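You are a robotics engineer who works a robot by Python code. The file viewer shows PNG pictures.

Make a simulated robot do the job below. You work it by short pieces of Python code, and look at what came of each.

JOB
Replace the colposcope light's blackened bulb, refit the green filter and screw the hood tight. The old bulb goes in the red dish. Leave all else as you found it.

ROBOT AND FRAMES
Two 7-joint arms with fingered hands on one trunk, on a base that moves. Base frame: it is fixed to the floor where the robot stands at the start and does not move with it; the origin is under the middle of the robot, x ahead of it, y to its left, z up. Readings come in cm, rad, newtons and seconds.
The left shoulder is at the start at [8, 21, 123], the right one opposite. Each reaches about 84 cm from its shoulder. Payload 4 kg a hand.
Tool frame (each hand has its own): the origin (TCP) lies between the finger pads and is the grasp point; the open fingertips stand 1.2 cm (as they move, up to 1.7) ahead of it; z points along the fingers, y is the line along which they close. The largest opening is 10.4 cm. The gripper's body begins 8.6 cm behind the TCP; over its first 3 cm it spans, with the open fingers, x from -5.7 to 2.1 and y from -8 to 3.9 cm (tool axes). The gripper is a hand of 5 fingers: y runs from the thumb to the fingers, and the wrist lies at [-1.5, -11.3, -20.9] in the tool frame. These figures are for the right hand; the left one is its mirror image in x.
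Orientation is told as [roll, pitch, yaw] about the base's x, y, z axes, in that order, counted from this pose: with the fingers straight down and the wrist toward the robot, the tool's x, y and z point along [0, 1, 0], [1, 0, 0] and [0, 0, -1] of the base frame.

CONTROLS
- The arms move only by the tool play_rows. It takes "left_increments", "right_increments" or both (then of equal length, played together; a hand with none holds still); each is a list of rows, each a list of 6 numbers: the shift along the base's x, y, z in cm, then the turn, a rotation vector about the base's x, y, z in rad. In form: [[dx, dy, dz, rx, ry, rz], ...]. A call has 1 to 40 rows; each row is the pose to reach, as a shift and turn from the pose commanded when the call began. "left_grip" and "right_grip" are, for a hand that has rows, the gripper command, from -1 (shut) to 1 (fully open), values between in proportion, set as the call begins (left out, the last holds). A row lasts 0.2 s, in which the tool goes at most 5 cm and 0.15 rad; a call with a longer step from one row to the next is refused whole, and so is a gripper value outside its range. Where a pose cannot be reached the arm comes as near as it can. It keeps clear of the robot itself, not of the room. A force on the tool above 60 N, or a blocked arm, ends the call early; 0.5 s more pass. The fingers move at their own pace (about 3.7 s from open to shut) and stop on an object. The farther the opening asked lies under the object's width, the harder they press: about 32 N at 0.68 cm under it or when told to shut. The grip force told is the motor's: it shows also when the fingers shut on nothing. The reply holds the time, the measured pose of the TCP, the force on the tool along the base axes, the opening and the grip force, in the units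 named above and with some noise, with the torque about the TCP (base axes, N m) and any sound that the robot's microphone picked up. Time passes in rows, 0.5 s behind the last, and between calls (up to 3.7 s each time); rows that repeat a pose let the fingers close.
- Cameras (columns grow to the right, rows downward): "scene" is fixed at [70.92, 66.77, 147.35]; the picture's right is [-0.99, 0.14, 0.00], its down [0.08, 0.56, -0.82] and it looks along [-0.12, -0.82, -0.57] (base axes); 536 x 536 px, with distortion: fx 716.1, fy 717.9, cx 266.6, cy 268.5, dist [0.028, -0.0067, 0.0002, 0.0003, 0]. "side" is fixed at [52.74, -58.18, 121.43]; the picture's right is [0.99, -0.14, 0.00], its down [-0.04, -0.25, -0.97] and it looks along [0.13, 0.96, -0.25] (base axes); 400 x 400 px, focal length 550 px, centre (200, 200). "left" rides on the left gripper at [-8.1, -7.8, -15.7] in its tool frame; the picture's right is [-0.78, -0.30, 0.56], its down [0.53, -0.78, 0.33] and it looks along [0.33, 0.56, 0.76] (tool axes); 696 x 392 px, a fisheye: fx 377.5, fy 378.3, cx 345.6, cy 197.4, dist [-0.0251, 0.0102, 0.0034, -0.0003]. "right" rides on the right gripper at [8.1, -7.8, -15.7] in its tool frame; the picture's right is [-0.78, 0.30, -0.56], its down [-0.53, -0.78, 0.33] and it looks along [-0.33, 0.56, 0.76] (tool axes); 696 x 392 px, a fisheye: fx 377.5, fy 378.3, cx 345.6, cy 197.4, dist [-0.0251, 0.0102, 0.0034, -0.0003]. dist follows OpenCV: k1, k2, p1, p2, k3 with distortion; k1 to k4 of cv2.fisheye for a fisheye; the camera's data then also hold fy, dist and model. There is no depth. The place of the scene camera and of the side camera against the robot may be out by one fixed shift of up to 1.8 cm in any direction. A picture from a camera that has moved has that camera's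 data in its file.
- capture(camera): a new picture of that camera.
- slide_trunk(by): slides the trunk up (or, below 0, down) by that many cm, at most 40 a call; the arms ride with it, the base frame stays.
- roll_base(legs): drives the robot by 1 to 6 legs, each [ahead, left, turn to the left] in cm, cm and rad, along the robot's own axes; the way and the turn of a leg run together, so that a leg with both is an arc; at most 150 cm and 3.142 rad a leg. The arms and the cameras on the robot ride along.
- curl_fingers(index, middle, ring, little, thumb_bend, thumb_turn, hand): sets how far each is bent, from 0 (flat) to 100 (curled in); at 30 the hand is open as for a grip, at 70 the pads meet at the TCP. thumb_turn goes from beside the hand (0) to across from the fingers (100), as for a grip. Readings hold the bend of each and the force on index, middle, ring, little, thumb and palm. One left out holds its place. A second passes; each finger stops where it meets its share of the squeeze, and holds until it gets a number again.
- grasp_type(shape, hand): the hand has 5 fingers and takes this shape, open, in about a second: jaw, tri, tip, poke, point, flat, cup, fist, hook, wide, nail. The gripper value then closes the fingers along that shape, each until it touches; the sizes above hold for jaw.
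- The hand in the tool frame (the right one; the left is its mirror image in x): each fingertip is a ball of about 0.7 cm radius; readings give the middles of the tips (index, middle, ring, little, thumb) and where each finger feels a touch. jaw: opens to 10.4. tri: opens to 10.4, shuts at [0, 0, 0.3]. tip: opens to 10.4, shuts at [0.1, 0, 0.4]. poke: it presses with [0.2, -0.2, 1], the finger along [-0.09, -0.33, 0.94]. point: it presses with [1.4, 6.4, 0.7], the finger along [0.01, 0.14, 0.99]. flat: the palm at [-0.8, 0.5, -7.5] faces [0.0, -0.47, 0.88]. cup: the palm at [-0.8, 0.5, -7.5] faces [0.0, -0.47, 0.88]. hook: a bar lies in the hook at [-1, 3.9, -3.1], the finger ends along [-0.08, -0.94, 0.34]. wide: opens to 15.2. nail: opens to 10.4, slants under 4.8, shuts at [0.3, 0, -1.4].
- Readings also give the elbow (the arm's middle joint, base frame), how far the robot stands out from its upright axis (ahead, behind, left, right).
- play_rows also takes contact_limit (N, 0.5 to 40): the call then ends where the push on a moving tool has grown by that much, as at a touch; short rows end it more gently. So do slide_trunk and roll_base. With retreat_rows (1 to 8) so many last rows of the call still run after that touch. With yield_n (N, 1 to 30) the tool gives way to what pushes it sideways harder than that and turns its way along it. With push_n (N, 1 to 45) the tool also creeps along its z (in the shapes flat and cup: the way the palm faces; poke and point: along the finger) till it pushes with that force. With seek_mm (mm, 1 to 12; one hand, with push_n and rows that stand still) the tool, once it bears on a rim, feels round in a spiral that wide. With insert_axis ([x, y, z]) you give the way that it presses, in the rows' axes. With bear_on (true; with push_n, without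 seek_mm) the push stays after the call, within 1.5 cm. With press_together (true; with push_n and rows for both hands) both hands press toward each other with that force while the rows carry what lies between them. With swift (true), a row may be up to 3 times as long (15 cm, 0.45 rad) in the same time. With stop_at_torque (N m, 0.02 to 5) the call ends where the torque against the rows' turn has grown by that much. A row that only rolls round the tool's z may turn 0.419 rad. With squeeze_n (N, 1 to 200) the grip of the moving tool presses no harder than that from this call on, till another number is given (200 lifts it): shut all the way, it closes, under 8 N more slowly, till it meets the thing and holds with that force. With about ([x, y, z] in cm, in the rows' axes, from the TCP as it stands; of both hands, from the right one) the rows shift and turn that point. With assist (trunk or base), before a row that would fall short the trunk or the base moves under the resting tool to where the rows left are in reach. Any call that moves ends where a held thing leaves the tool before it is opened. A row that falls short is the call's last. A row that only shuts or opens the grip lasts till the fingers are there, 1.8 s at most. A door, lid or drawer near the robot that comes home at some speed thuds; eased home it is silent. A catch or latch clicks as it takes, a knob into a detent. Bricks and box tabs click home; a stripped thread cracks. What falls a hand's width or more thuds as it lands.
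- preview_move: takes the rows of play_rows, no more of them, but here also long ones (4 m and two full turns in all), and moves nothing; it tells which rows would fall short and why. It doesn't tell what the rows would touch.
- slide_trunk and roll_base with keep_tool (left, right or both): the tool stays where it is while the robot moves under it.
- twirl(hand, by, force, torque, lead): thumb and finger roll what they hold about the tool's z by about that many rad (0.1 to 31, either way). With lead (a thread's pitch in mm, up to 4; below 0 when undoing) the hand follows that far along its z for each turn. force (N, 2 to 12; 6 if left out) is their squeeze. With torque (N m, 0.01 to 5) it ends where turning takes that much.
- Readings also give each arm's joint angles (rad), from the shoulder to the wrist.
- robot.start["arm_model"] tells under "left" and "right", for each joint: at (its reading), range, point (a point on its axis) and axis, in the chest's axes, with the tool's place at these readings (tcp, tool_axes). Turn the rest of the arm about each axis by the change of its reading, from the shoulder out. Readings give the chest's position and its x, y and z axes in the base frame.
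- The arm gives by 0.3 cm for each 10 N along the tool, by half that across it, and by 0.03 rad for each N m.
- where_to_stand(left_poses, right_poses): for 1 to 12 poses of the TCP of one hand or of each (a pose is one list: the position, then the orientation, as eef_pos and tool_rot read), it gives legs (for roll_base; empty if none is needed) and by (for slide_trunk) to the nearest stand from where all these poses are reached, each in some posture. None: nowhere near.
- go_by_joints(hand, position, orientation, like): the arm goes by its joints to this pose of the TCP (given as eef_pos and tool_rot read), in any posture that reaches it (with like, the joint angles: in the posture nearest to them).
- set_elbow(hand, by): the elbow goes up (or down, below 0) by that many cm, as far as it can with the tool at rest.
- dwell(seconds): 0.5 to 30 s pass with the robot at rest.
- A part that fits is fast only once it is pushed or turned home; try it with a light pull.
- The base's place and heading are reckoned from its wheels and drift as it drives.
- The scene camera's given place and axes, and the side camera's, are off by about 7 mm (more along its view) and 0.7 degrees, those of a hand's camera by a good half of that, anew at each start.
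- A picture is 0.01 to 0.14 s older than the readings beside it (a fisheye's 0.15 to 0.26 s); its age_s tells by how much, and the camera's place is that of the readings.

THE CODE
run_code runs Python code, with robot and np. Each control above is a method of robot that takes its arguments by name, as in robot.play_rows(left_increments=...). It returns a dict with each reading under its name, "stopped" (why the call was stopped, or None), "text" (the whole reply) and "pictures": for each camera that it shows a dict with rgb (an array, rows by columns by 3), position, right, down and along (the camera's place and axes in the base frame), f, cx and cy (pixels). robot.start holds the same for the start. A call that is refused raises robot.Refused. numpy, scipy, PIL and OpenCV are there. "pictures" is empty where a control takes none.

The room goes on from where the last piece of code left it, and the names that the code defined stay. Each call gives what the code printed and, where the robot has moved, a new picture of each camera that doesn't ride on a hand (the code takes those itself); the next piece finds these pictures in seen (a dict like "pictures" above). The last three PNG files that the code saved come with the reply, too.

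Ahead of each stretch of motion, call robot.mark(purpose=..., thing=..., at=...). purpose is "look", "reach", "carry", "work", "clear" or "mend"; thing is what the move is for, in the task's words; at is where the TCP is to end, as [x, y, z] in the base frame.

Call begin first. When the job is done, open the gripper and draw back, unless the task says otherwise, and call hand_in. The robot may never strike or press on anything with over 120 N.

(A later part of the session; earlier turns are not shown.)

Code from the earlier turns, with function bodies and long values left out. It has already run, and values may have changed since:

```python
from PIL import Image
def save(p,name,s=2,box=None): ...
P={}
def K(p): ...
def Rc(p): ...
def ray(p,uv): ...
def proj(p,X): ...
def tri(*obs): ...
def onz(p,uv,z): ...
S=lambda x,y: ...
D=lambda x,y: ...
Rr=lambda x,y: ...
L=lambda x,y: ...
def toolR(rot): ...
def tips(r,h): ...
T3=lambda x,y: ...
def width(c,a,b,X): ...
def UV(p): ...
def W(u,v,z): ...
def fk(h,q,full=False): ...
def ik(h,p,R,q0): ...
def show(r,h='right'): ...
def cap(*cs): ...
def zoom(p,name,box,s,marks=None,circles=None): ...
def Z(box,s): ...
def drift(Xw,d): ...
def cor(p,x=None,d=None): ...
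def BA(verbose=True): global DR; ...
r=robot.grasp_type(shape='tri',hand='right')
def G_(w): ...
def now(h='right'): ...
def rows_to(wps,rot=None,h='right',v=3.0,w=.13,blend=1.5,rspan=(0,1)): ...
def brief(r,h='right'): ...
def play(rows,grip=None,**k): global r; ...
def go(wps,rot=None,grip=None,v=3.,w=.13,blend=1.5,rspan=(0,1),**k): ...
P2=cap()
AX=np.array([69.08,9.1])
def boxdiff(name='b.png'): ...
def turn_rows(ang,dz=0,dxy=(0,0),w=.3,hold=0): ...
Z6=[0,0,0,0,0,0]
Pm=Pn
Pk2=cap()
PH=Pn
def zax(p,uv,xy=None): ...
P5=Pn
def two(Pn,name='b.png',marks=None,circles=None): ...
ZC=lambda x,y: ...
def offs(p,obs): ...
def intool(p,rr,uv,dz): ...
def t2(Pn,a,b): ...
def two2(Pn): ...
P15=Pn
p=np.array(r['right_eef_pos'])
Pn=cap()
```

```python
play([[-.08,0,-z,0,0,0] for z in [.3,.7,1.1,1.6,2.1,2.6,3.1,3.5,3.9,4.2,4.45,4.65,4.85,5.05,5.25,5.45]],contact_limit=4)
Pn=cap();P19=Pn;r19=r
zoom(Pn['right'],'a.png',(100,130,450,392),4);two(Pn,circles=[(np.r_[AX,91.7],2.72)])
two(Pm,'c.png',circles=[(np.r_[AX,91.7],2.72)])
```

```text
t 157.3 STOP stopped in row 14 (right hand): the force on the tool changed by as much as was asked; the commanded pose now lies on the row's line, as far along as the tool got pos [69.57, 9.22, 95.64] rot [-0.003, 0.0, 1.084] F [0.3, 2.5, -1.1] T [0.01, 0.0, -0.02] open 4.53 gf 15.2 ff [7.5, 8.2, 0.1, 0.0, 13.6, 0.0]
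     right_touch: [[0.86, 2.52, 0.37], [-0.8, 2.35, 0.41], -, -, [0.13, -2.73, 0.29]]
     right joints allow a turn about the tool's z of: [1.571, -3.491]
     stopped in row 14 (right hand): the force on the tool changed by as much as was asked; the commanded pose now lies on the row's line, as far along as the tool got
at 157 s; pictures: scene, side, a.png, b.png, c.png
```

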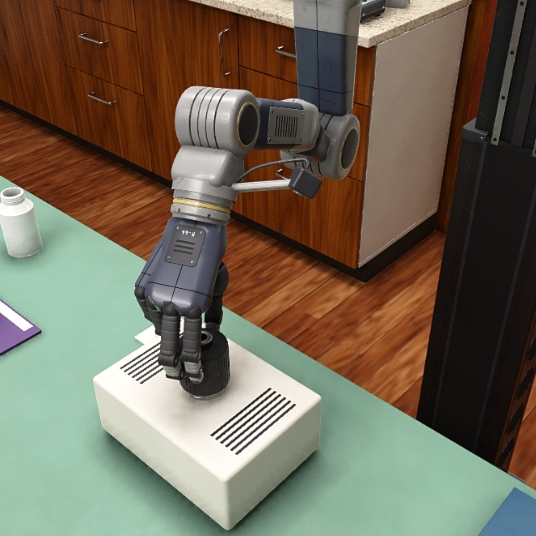

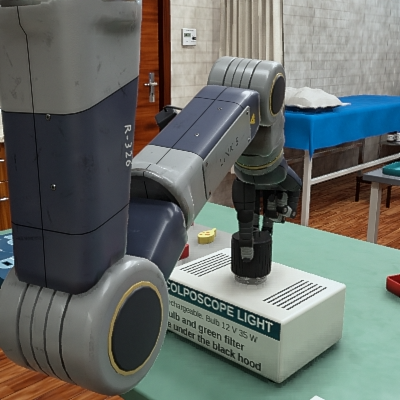

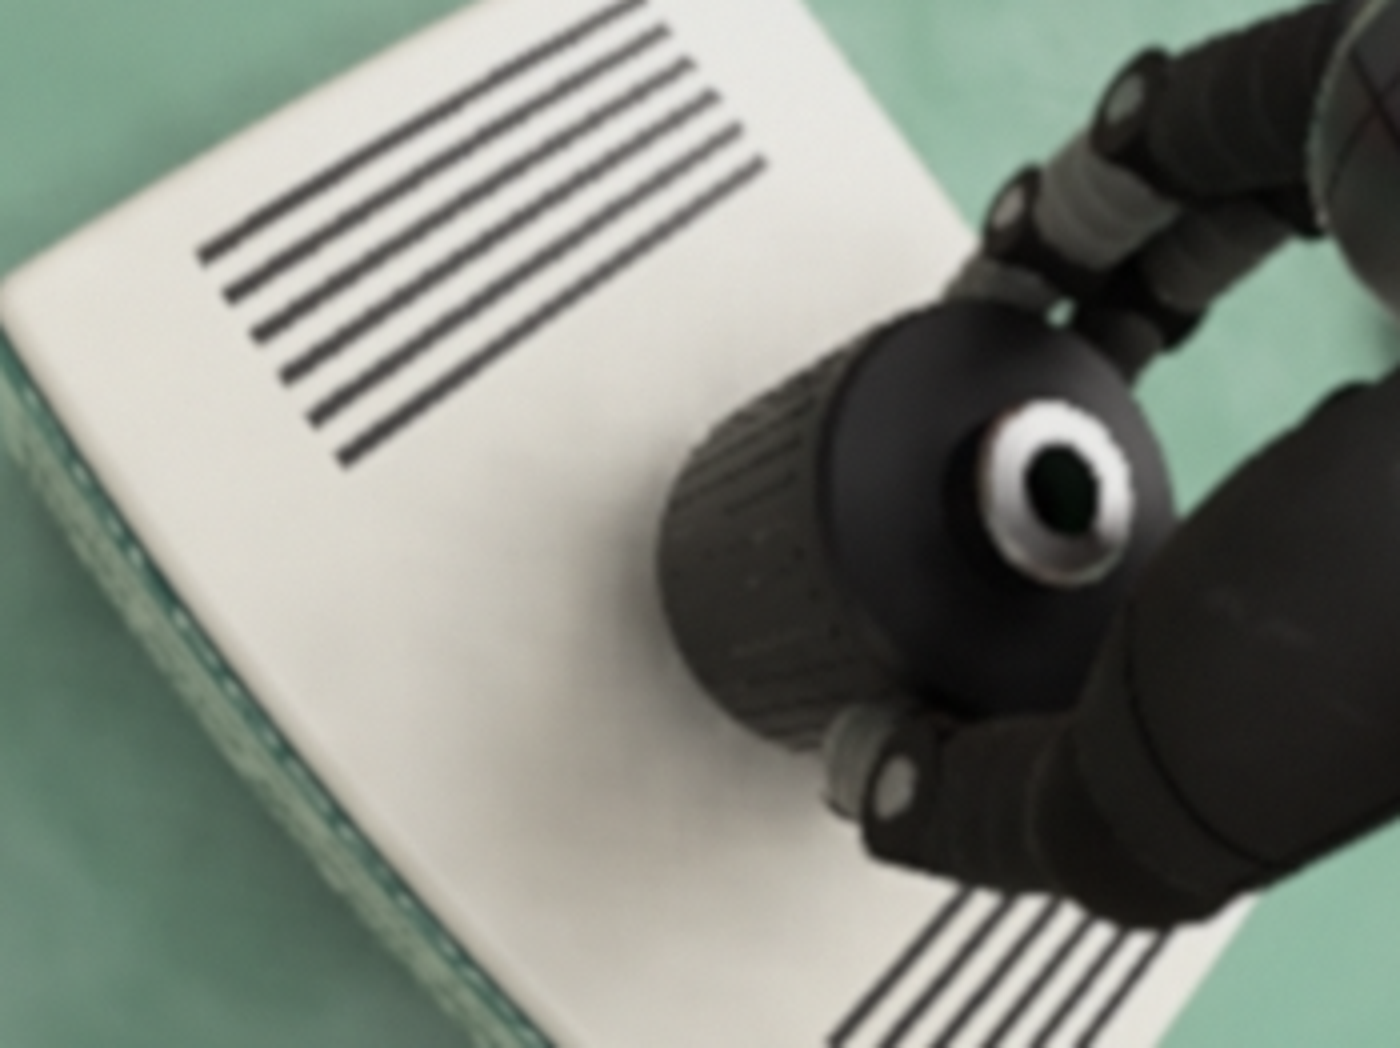

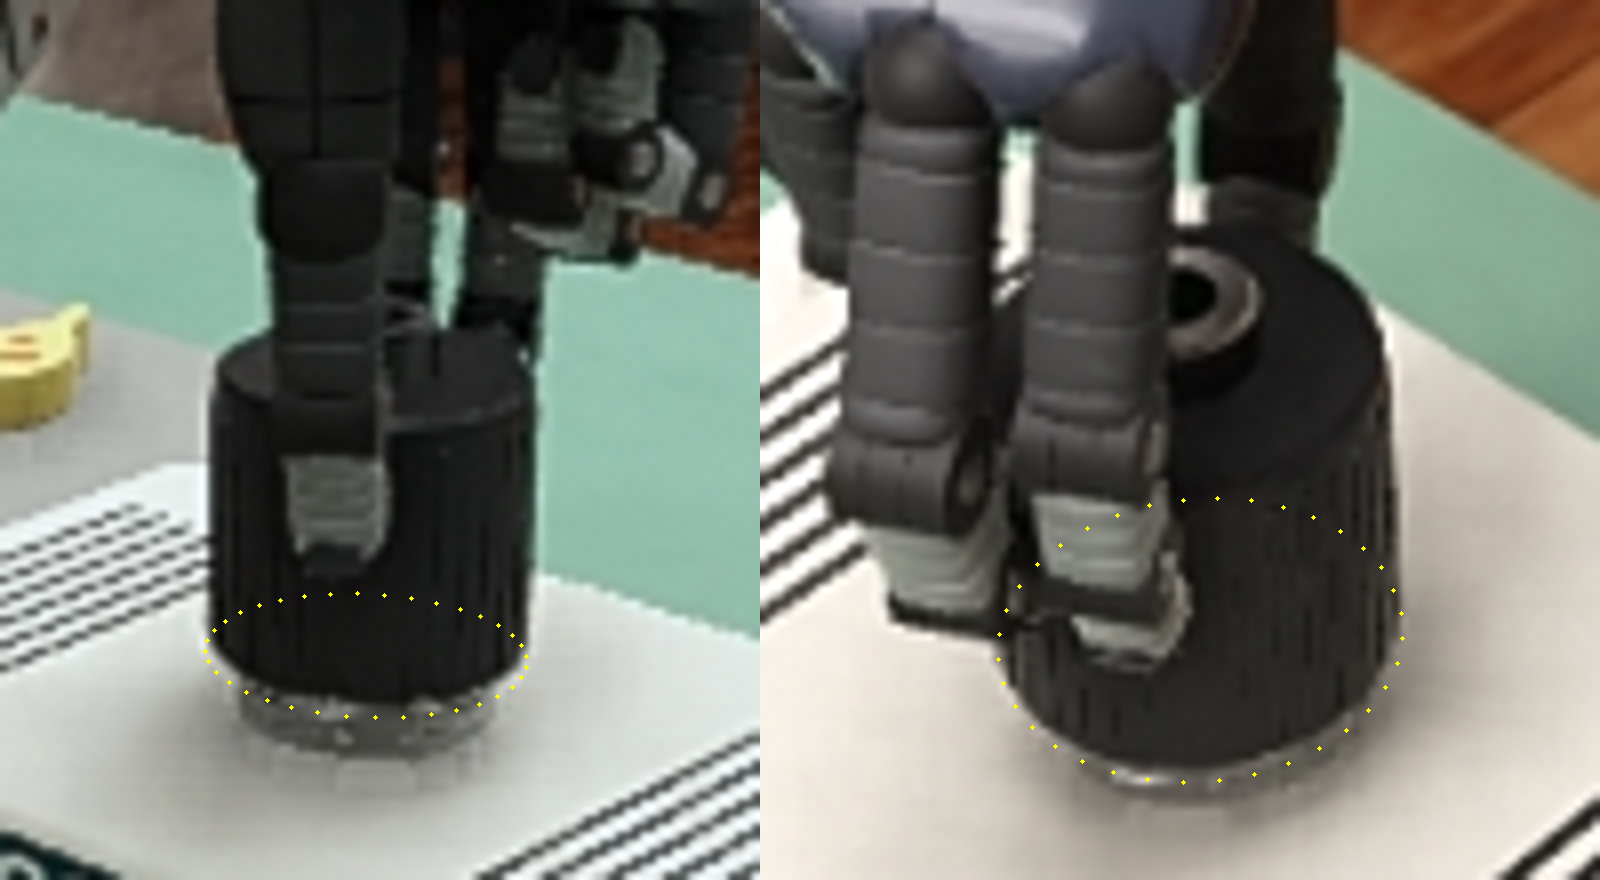

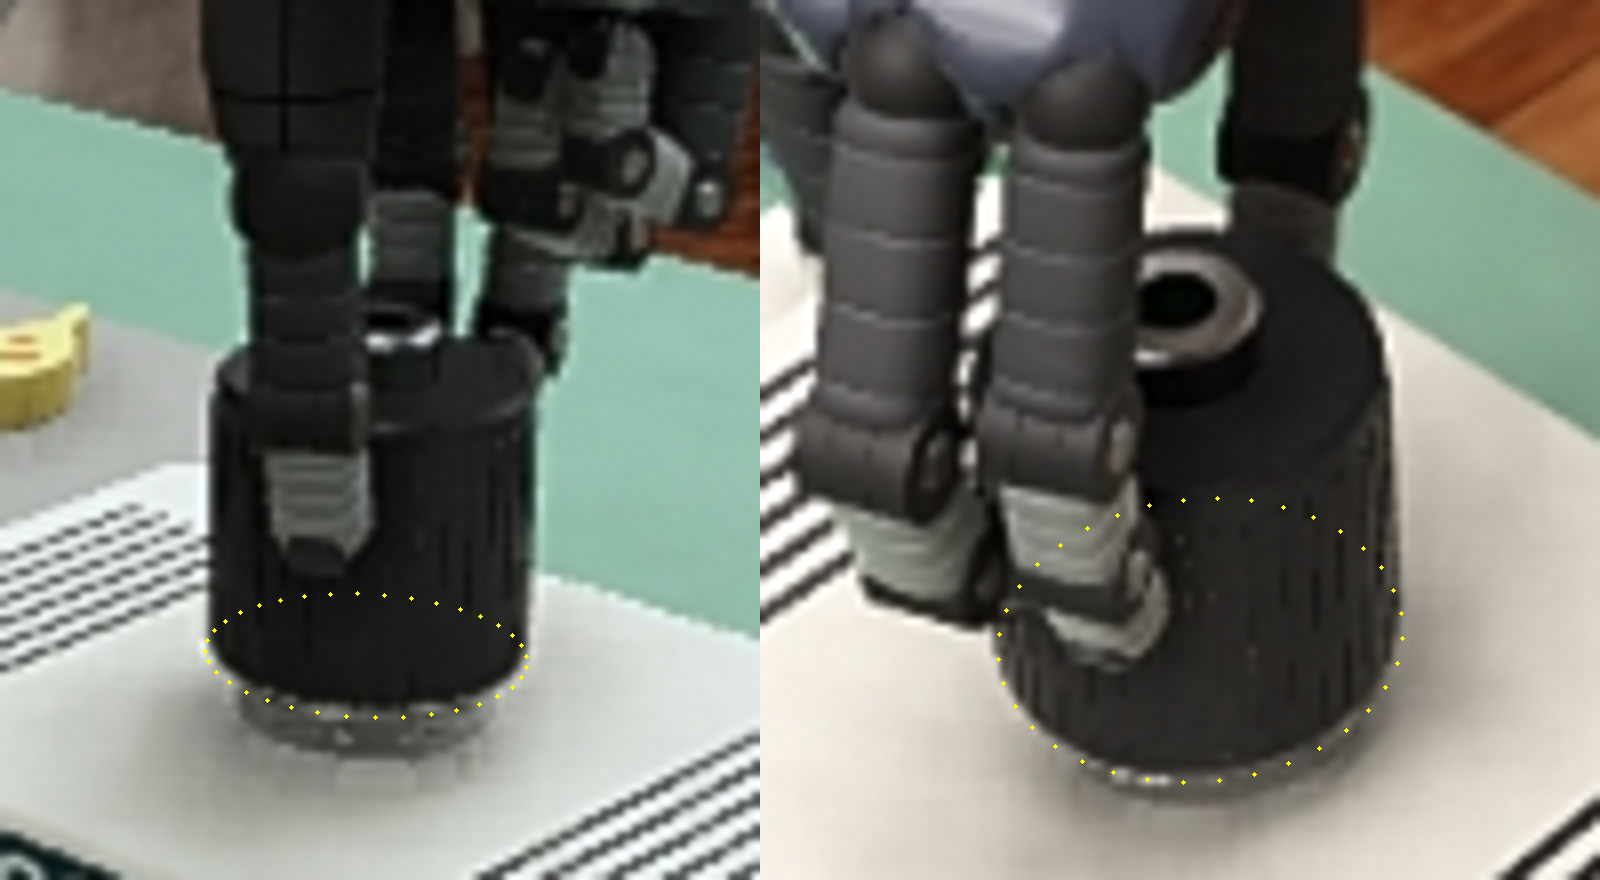

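```python
robot.mark(purpose='work',thing='hood',at=[69.15,8.9,95.0])
rows=np.array(turn_rows(-1.3,-.05,(-.35,-.12),w=.25,hold=2));rows[:,2]-=.15
play([[0,.03,-.15,0,0,0]]+rows.tolist(),stop_at_torque=.25)
Pn=cap();Image.fromarray(np.hstack([zoom(p['side'],None,(220,215,285,295),8) for p in (P,Pk2,Pn)])).save('a.png')
```

```text
t 159.5   pos [69.3, 9.08, 95.53] rot [-0.004, -0.007, -0.214] F [1.7, 0.5, 3.1] T [-0.03, 0.05, 0.04] open 4.49 gf 14.7 ff [7.1, 8.9, 0.0, 0.0, 14.7, 0.0]
     right_mean force: [1.38, -0.27, 2.96]
     right_touch: [[0.75, 2.57, 0.37], [-0.83, 2.39, 0.35], -, -, [0.07, -2.75, 0.29]]
     right joints allow a turn about the tool's z of: [2.269, -4.887]
at 160 s; pictures: scene, side, a.png
```

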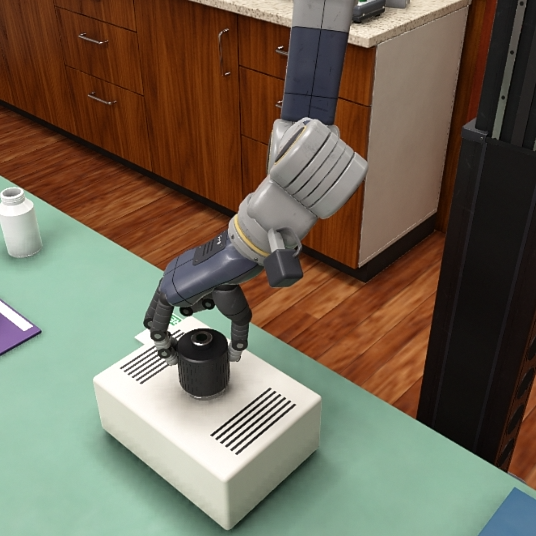

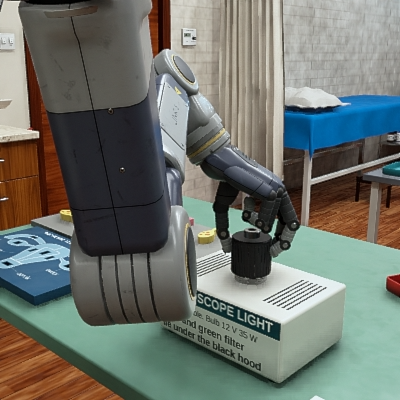

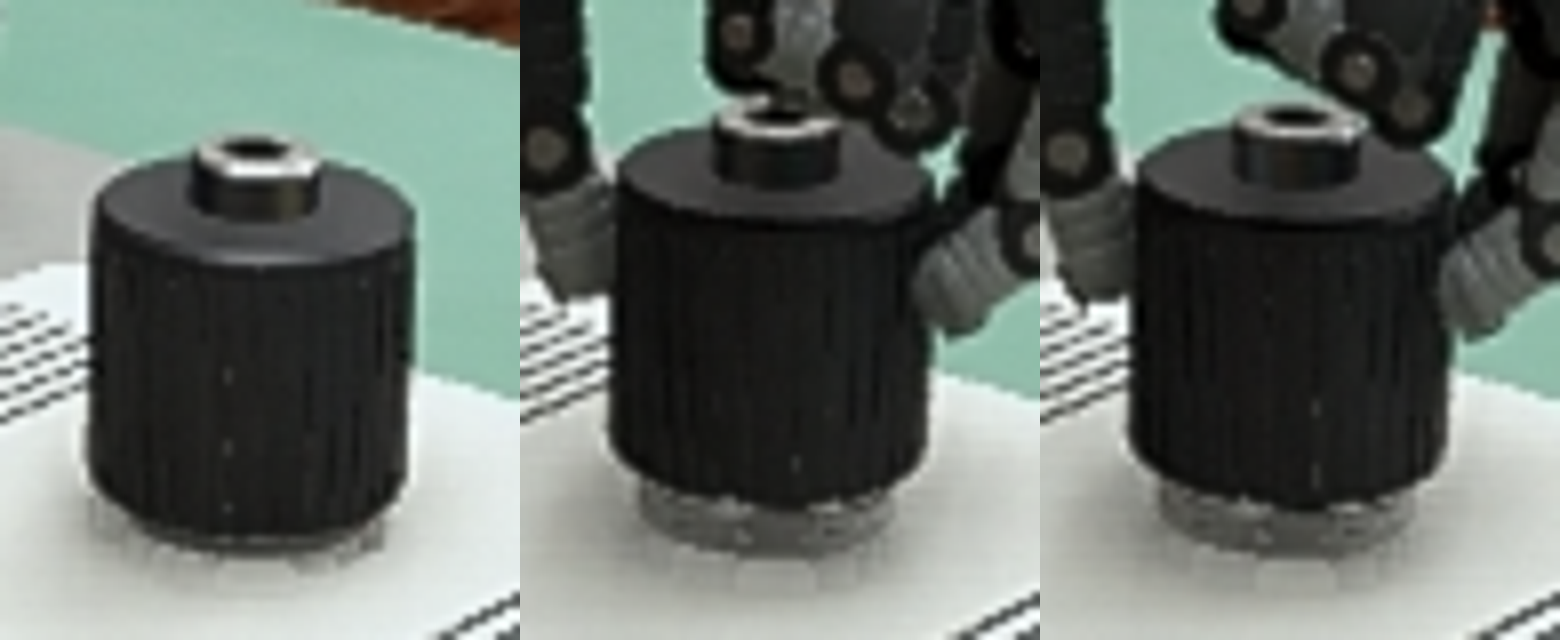

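```python
def back(ang=3.0,dz=0):
    p,e=now();rows=turn_rows(2.785-e[2],dz,(69.36-p[0],9.68-p[1]),w=.36)
    play([Z6]*3+rows,grip=G_(7.0))
def tighten(sq=15,tq=.25,w=.3):
    play([Z6],grip=-1,squeeze_n=sq)
    rows=np.array(turn_rows(-3.0,-.11,(-.15,-.68),w=w));u=rows[:,5]/-3.0
    rows[:,0]+=.28*4*u*(1-u);rows[:,1]-=.08*4*u*(1-u)
    return play(rows.round(4).tolist(),stop_at_torque=tq)
for i in range(2):
    back(dz=.1 if i==0 else 0);tighten()
    if r['stopped']: break
Pn=cap();Image.fromarray(np.hstack([zoom(p['side'],None,(220,215,285,295),8) for p in (P,Pk2,Pn)])).save('a.png')
```

```text
t 163.9   pos [69.28, 9.64, 95.53] rot [0.002, -0.006, 2.783] F [0.2, -0.8, -0.2] T [0.04, -0.03, 0.02] open 7.05 gf 0.2 ff [0.1, 0.1, 0.0, 0.1, 0.0, 0.0]
     right joints allow a turn about the tool's z of: [5.236, -1.745]
t 165.8   pos [69.27, 9.64, 95.51] rot [0.003, -0.005, 2.78] F [-0.6, -0.9, 0.9] T [-0.04, -0.01, 0.0] open 4.56 gf 14.6 ff [7.4, 6.5, 0.0, 0.0, 13.6, 0.0]
     right_mean force: [-0.23, 0.04, 0.03]
     right_touch: [[0.8, 2.6, 0.44], [-0.71, 2.39, 0.37], -, -, [0.04, -2.66, 0.32]]
     right joints allow a turn about the tool's z of: [5.236, -1.745]
t 168.7   pos [69.12, 8.93, 95.45] rot [-0.002, -0.002, -0.215] F [2.2, -1.4, 0.9] T [-0.02, 0.01, 0.02] open 4.48 gf 15.1 ff [8.5, 7.0, 0.1, 0.0, 13.7, 0.0]
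     right_touch: [[0.77, 2.55, 0.47], [-0.69, 2.36, 0.41], -, -, [0.07, -2.73, 0.29]]
     right joints allow a turn about the tool's z of: [2.269, -4.887]
t 172.6   pos [69.39, 9.72, 95.38] rot [0.002, -0.002, 2.781] F [0.4, 0.6, -0.3] T [0.0, 0.0, -0.01] open 7.11 gf 0.1 ff [0.0, 0.0, 0.0, 0.1, 0.1, 0.0]
     right joints allow a turn about the tool's z of: [3.316, -1.745]
t 174.5   pos [69.38, 9.7, 95.34] rot [0.004, -0.002, 2.783] F [-0.9, 1.1, -1.5] T [0.02, 0.01, 0.02] open 4.5 gf 14.8 ff [7.5, 5.9, 0.1, 0.0, 13.4, 0.0]
     right_mean force: [-0.28, 0.39, 0.04]
     right_touch: [[0.82, 2.53, 0.39], [-0.75, 2.28, 0.43], -, -, [-0.03, -2.68, 0.32]]
     right joints allow a turn about the tool's z of: [3.316, -1.745]
t 177.4   pos [69.26, 8.89, 95.32] rot [0.003, -0.006, -0.219] F [0.8, -2.6, 0.3] T [0.01, 0.04, 0.0] open 4.45 gf 15.1 ff [8.4, 6.4, 0.0, 0.0, 14.2, 0.0]
     right_touch: [[0.8, 2.65, 0.37], [-0.81, 2.34, 0.4], -, -, [-0.05, -2.65, 0.22]]
     right joints allow a turn about the tool's z of: [2.269, -4.887]
at 177 s; pictures: scene, side, a.png
```

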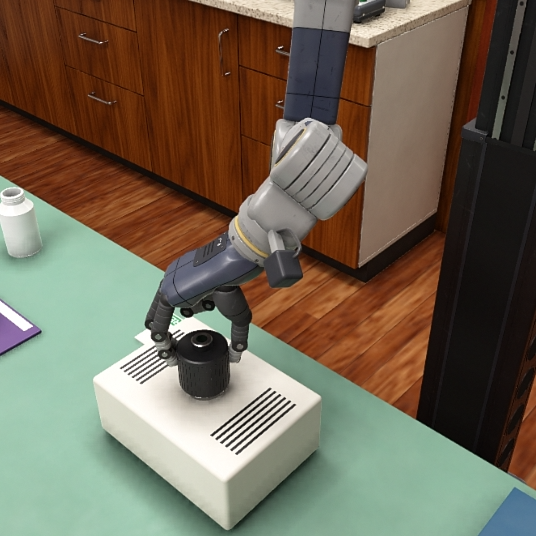

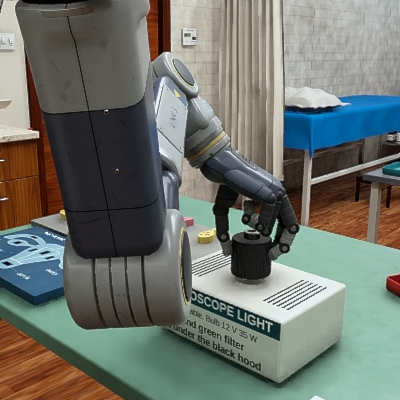

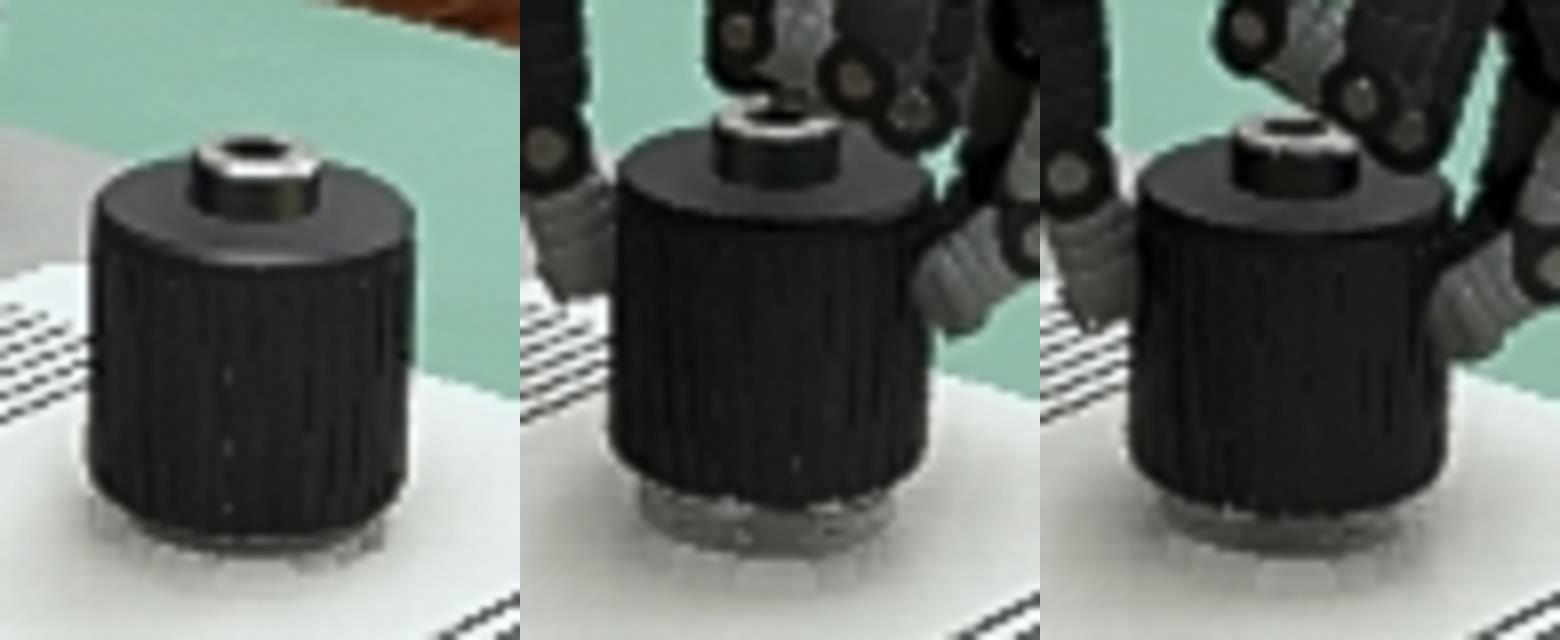

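```python
for i in range(3):
    back();tighten()
    if r['stopped']: break
Pn=cap();Image.fromarray(np.hstack([zoom(p['side'],None,(220,215,285,295),8) for p in (P,Pk2,Pn)])).save('a.png')
```

```text
t 181.4   pos [69.36, 9.82, 95.35] rot [0.002, 0.0, 2.792] F [-0.5, 0.0, -0.1] T [-0.02, 0.0, -0.01] open 7.06 gf 0.0 ff [0.0, 0.0, 0.0, 0.1, 0.0, 0.1]
     right joints allow a turn about the tool's z of: [3.316, -1.745]
t 183.3   pos [69.25, 9.85, 95.19] rot [0.002, 0.0, 2.787] F [-0.5, 1.6, 0.0] T [-0.03, 0.01, -0.01] open 4.38 gf 15.0 ff [7.8, 7.2, 0.0, 0.1, 14.0, 0.0]
     right_mean force: [-0.45, 0.22, 0.25]
     right_touch: [[0.78, 2.46, 0.47], [-0.61, 2.16, 0.41], -, -, [0.08, -2.68, 0.28]]
     right joints allow a turn about the tool's z of: [3.316, -1.745]
t 186.2   pos [69.3, 8.81, 95.29] rot [0.001, -0.004, -0.22] F [0.5, -6.8, -0.1] T [0.02, 0.0, 0.01] open 4.3 gf 14.9 ff [8.1, 7.1, 0.1, 0.0, 14.0, 0.1]
     right_touch: [[0.78, 2.54, 0.41], [-0.6, 2.22, 0.38], -, -, [0.1, -2.77, 0.31]]
     right joints allow a turn about the tool's z of: [2.269, -4.887]
t 191.5   pos [69.15, 9.91, 95.3] rot [-0.001, -0.004, 2.798] F [0.7, 0.1, 0.6] T [0.0, 0.01, -0.02] open 7.15 gf 0.0 ff [0.0, 0.1, 0.0, 0.1, 0.0, 0.1]
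     right joints allow a turn about the tool's z of: [3.316, -1.745]
t 193.4   pos [69.28, 10.12, 95.25] rot [0.0, 0.0, 2.794] F [-0.5, 0.3, -0.5] T [0.01, 0.01, 0.03] open 4.36 gf 15.2 ff [7.8, 6.3, 0.1, 0.1, 13.9, 0.0]
     right_mean force: [-0.34, 0.18, 0.01]
     right_touch: [[0.95, 2.41, 0.43], [-0.74, 1.98, 0.42], -, -, [0.13, -2.82, 0.32]]
     right joints allow a turn about the tool's z of: [3.316, -1.745]
t 196.3   pos [69.34, 8.73, 95.09] rot [-0.001, -0.009, -0.215] F [2.8, -11.1, -0.8] T [-0.05, 0.0, 0.0] open 4.2 gf 14.8 ff [9.6, 9.7, 0.0, 0.0, 14.1, 0.1]
     right_touch: [[0.86, 2.48, 0.44], [-0.79, 2.15, 0.36], -, -, [0.02, -2.81, 0.27]]
     right joints allow a turn about the tool's z of: [2.269, -4.887]
t 201.6   pos [69.1, 10.31, 95.22] rot [0.003, -0.003, 2.8] F [-0.2, -0.3, -0.3] T [-0.02, 0.03, -0.03] open 7.24 gf 0.1 ff [0.1, 0.0, 0.1, 0.0, 0.0, 0.0]
     right joints allow a turn about the tool's z of: [3.316, -1.745]
t 203.8   pos [69.14, 10.37, 95.03] rot [0.003, -0.006, 2.794] F [-1.0, 2.3, 0.4] T [0.01, 0.07, -0.01] open 4.02 gf 15.2 ff [9.3, 6.3, 0.0, 0.0, 13.3, 0.0]
     right_mean force: [-0.67, 0.5, -0.04]
     right_touch: [[0.97, 2.22, 0.34], [-0.6, 1.72, 0.37], -, -, [0.17, -2.99, 0.27]]
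     right joints allow a turn about the tool's z of: [3.316, -1.745]
t 206.8   pos [69.46, 8.77, 94.97] rot [-0.005, -0.014, -0.222] F [5.6, -14.3, 0.1] T [-0.07, -0.23, -0.01] open 3.82 gf 15.1 ff [10.7, 12.0, 0.0, 0.0, 13.5, 0.1]
     right_touch: [[0.91, 2.3, 0.38], [-0.62, 1.98, 0.38], -, -, [-0.45, -2.77, 0.21]]
     right joints allow a turn about the tool's z of: [2.269, -4.887]
at 207 s; pictures: scene, side, a.png
```

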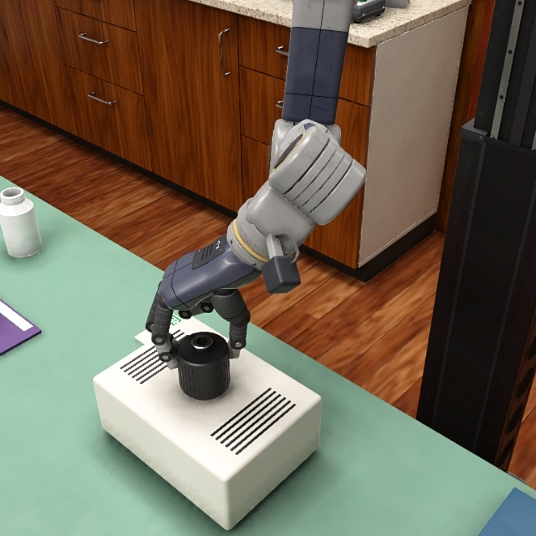

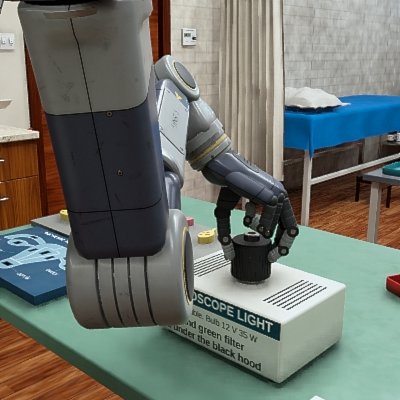

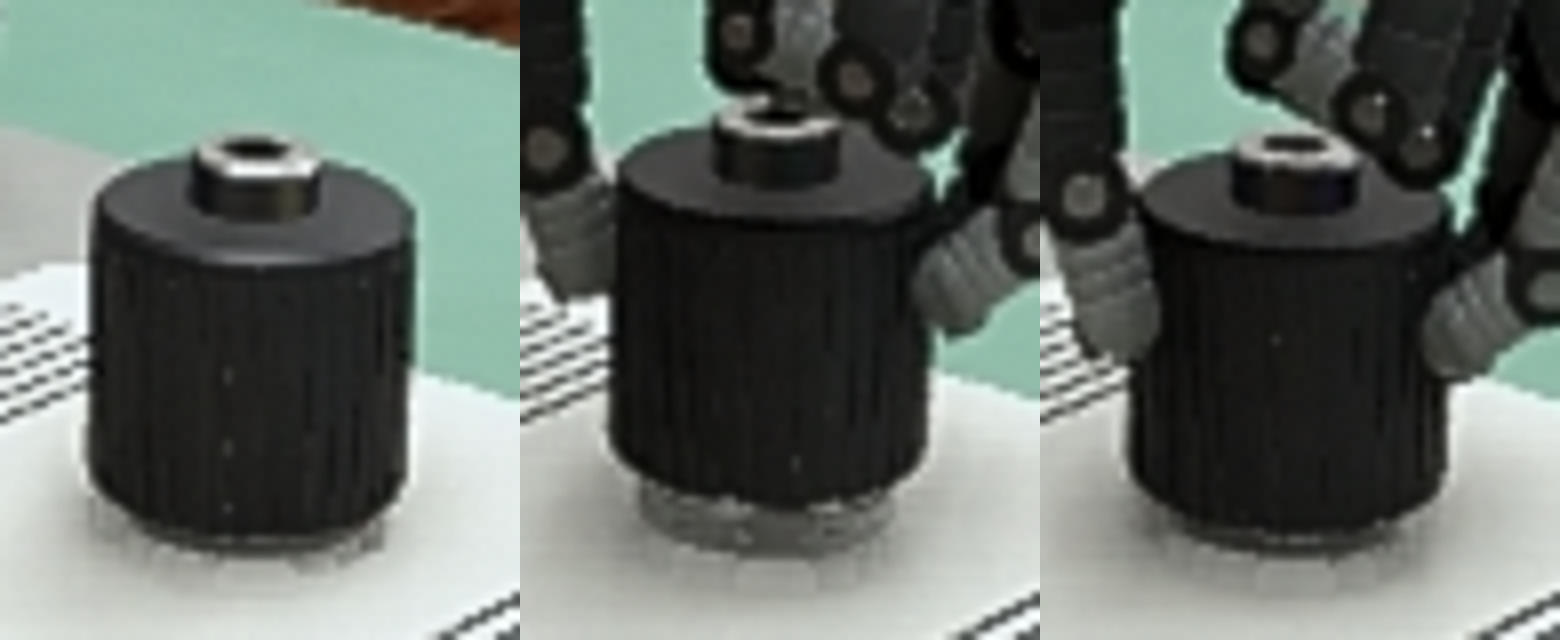

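```python
rows=np.array(turn_rows(3.0,.05,(.18,.55),w=.36));rows[:,0]+=.2;rows[:,1]-=.55
play([[.1,-.3,0,0,0,0]]+[[.2,-.55,0,0,0,0]]*3+rows.tolist(),grip=G_(7.0))
p,e=now();d=np.array([69.33,9.62])-p[:2];print(d)
play([[d[0],d[1],0,0,0,0]]*7 if np.linalg.norm(d)>.18 else [Z6],grip=-1,squeeze_n=22)
rows=np.array(turn_rows(-2.3,-.08,(0,0),w=.25));u=rows[:,5]/-3.0
rows[:,0]+=-.15*u+.28*4*u*(1-u);rows[:,1]+=-.68*u-.08*4*u*(1-u)
play(rows.round(4).tolist(),stop_at_torque=.2)
Pn=boxdiff()
```

```text
t 210.3   pos [69.3, 9.43, 95.03] rot [0.002, -0.003, 2.798] F [-0.3, -0.2, 0.3] T [0.02, 0.0, 0.0] open 7.15 gf 0.1 ff [0.0, 0.0, 0.0, 0.0, 0.0, 0.0]
     right joints allow a turn about the tool's z of: [3.316, -1.745]
[0.03 0.19]
t 212.1   pos [69.4, 9.64, 94.99] rot [0.003, -0.003, 2.795] F [-1.2, 0.2, 0.5] T [0.01, 0.02, -0.03] open 4.18 gf 22.4 ff [11.2, 9.4, 0.1, 0.0, 20.9, 0.1]
     right_mean force: [-0.62, 0.3, 0.11]
     right_touch: [[0.89, 2.55, 0.4], [-0.79, 2.29, 0.4], -, -, [-0.03, -2.76, 0.24]]
     right joints allow a turn about the tool's z of: [3.316, -1.745]
t 214.8   pos [69.52, 9.04, 94.94] rot [0.0, -0.006, 0.489] F [1.1, -3.3, 0.0] T [0.02, -0.04, 0.05] open 4.09 gf 21.8 ff [10.7, 10.2, 0.0, 0.0, 21.9, 0.1]
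     right_touch: [[0.78, 2.54, 0.41], [-0.82, 2.19, 0.35], -, -, [-0.11, -2.82, 0.27]]
     right joints allow a turn about the tool's z of: [1.047, -4.189]
at 215 s; pictures: scene, side, b.png
```

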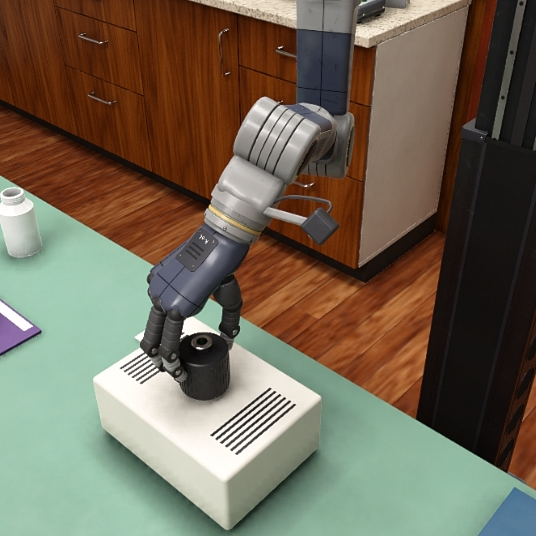

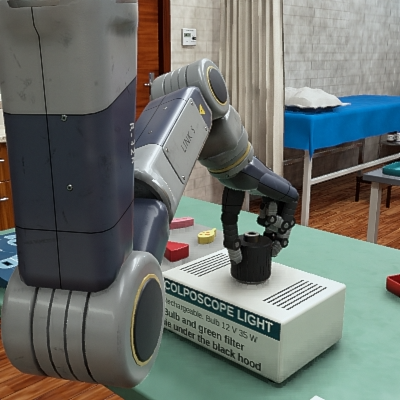

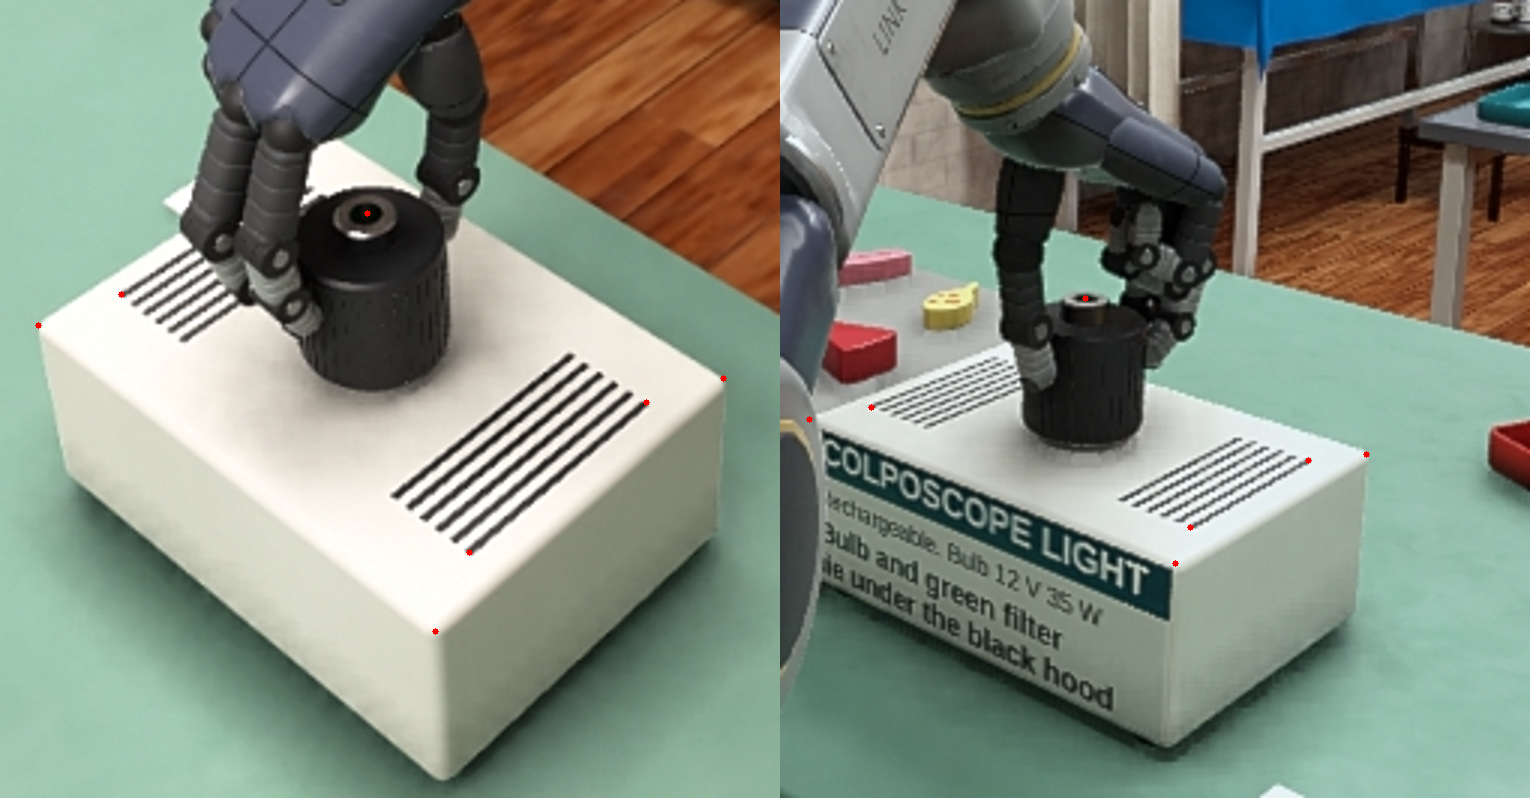

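```python
play([[-.25*a,-.08-.15*a,-.03*a,0,0,-a] for a in np.arange(.06,1.25,.06)],stop_at_torque=.25)
print(r['right_fingertips'])
Pn=boxdiff();P20=Pn
Image.fromarray(np.hstack([zoom(p['side'],None,(220,215,285,295),10) for p in (P2,Pn)])).save('a.png')
```

```text
t 217.9 STOP stopped in row 10 (right hand): the torque grew by the amount asked; the commanded pose is now the measured one pos [69.44, 8.87, 94.95] rot [-0.006, -0.005, -0.004] F [0.7, -2.7, -0.4] T [0.01, -0.01, 0.41] open 3.97 gf 21.7 ff [11.6, 9.5, 0.0, 0.0, 21.4, 0.1]
     right_touch: [[0.79, 2.53, 0.39], [-0.73, 2.27, 0.36], -, -, [-0.12, -2.82, 0.27]]
     right joints allow a turn about the tool's z of: [0.524, -4.712]
     stopped in row 10 (right hand): the torque grew by the amount asked; the commanded pose is now the measured one
[[0.88, 2.96, 0.39], [-0.83, 2.7, 0.38], [-2.58, -0.49, -6.46], [-3.72, -0.56, -7.03], [-0.15, -3.17, 0.29]]
at 218 s; pictures: scene, side, b.png, a.png
```

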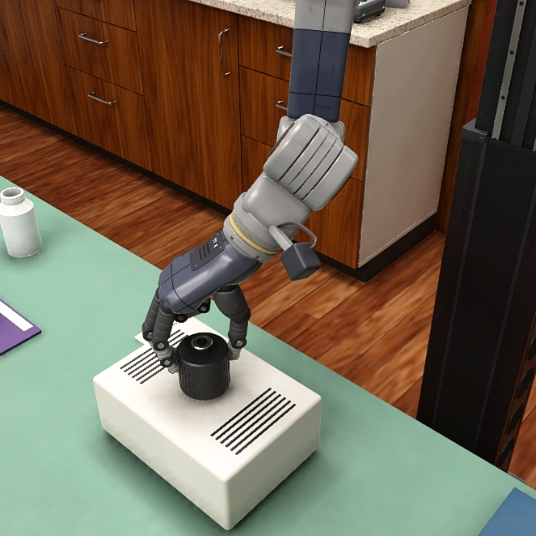

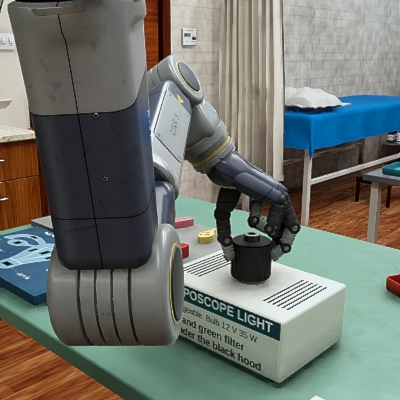

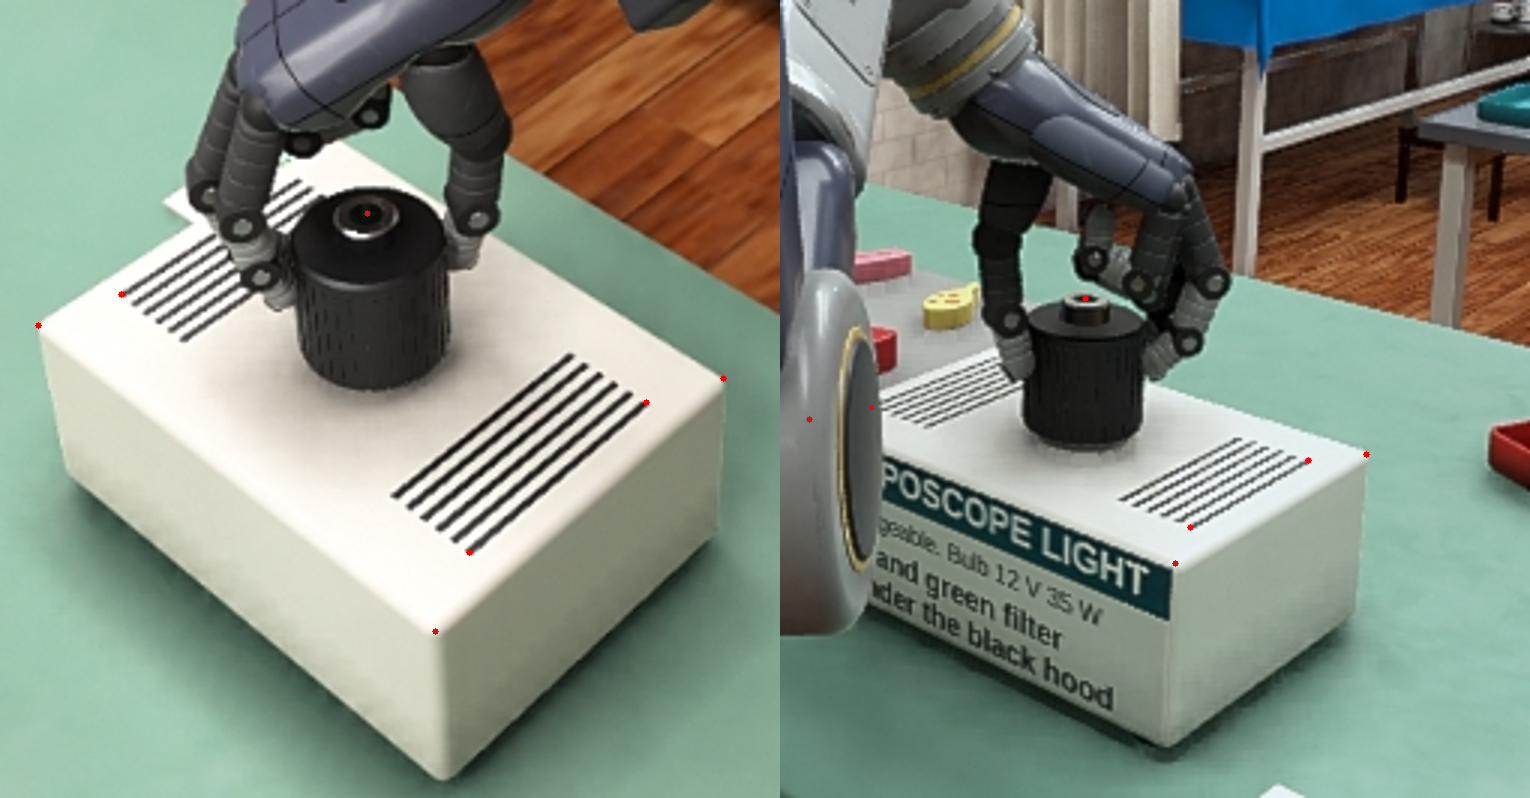

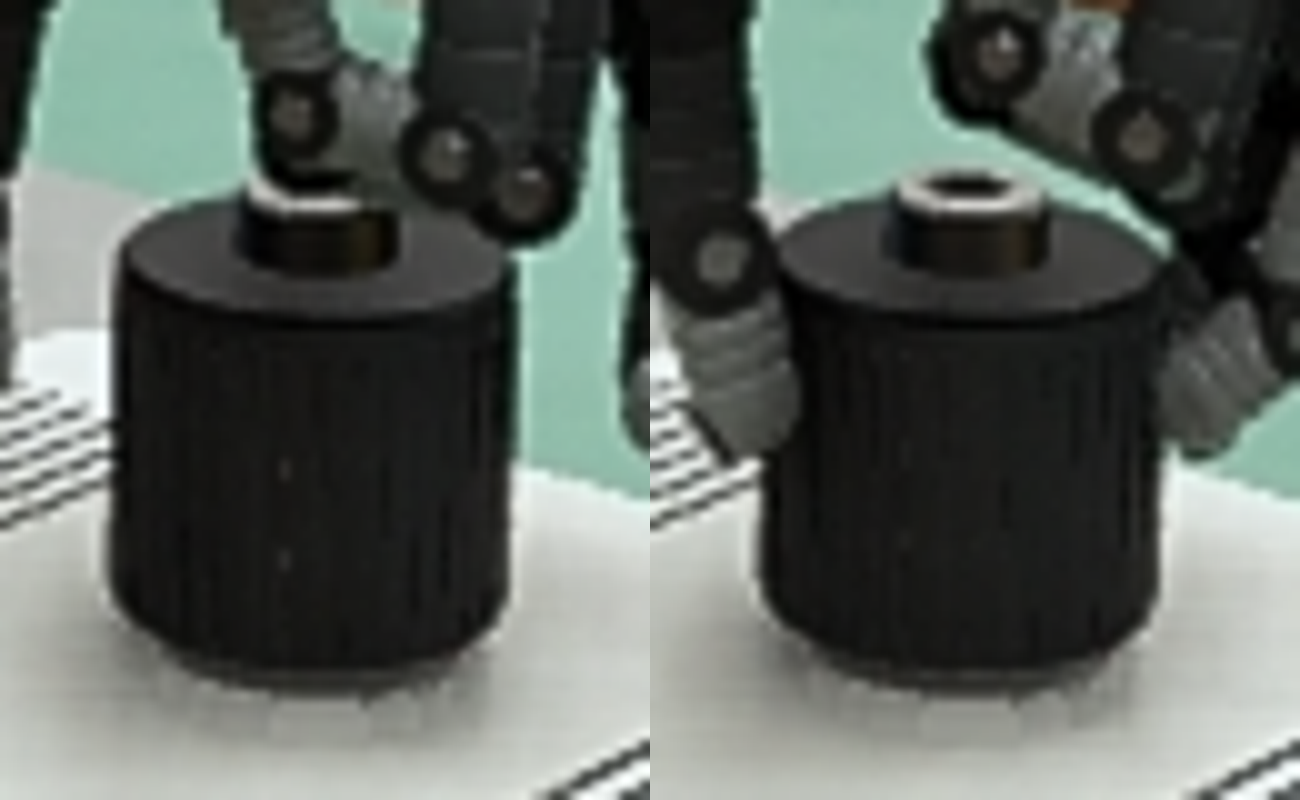

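```python
play([[0,0,0,0,0,-a] for a in np.arange(.015,.19,.015)],stop_at_torque=.2)
print(r['right_fingertips'])
Pn=boxdiff()
def en(im): return np.clip(im.astype(float)*2.6,0,255).astype(np.uint8)
Image.fromarray(np.hstack([en(zoom(p['scene'],None,(170,328,236,404),8)) for p in (P2,P20,Pn)])).save('a.png')
```

```text
t 220.8 STOP stopped in row 7 (right hand): the torque grew by the amount asked; the commanded pose is now the measured one pos [69.44, 8.85, 94.96] rot [-0.008, -0.009, -0.079] F [0.6, -2.6, -0.4] T [0.0, -0.01, 0.51] open 4.01 gf 21.5 ff [11.7, 10.0, 0.0, 0.0, 22.5, 0.1]
     right_touch: [[0.79, 2.42, 0.39], [-0.71, 2.23, 0.39], -, -, [0.08, -2.83, 0.31]]
     right joints allow a turn about the tool's z of: [2.443, -4.712]
     stopped in row 7 (right hand): the torque grew by the amount asked; the commanded pose is now the measured one
[[0.88, 2.96, 0.39], [-0.83, 2.7, 0.38], [-2.58, -0.49, -6.46], [-3.72, -0.56, -7.03], [0.02, -3.34, 0.22]]
at 221 s; pictures: scene, side, b.png, a.png
```

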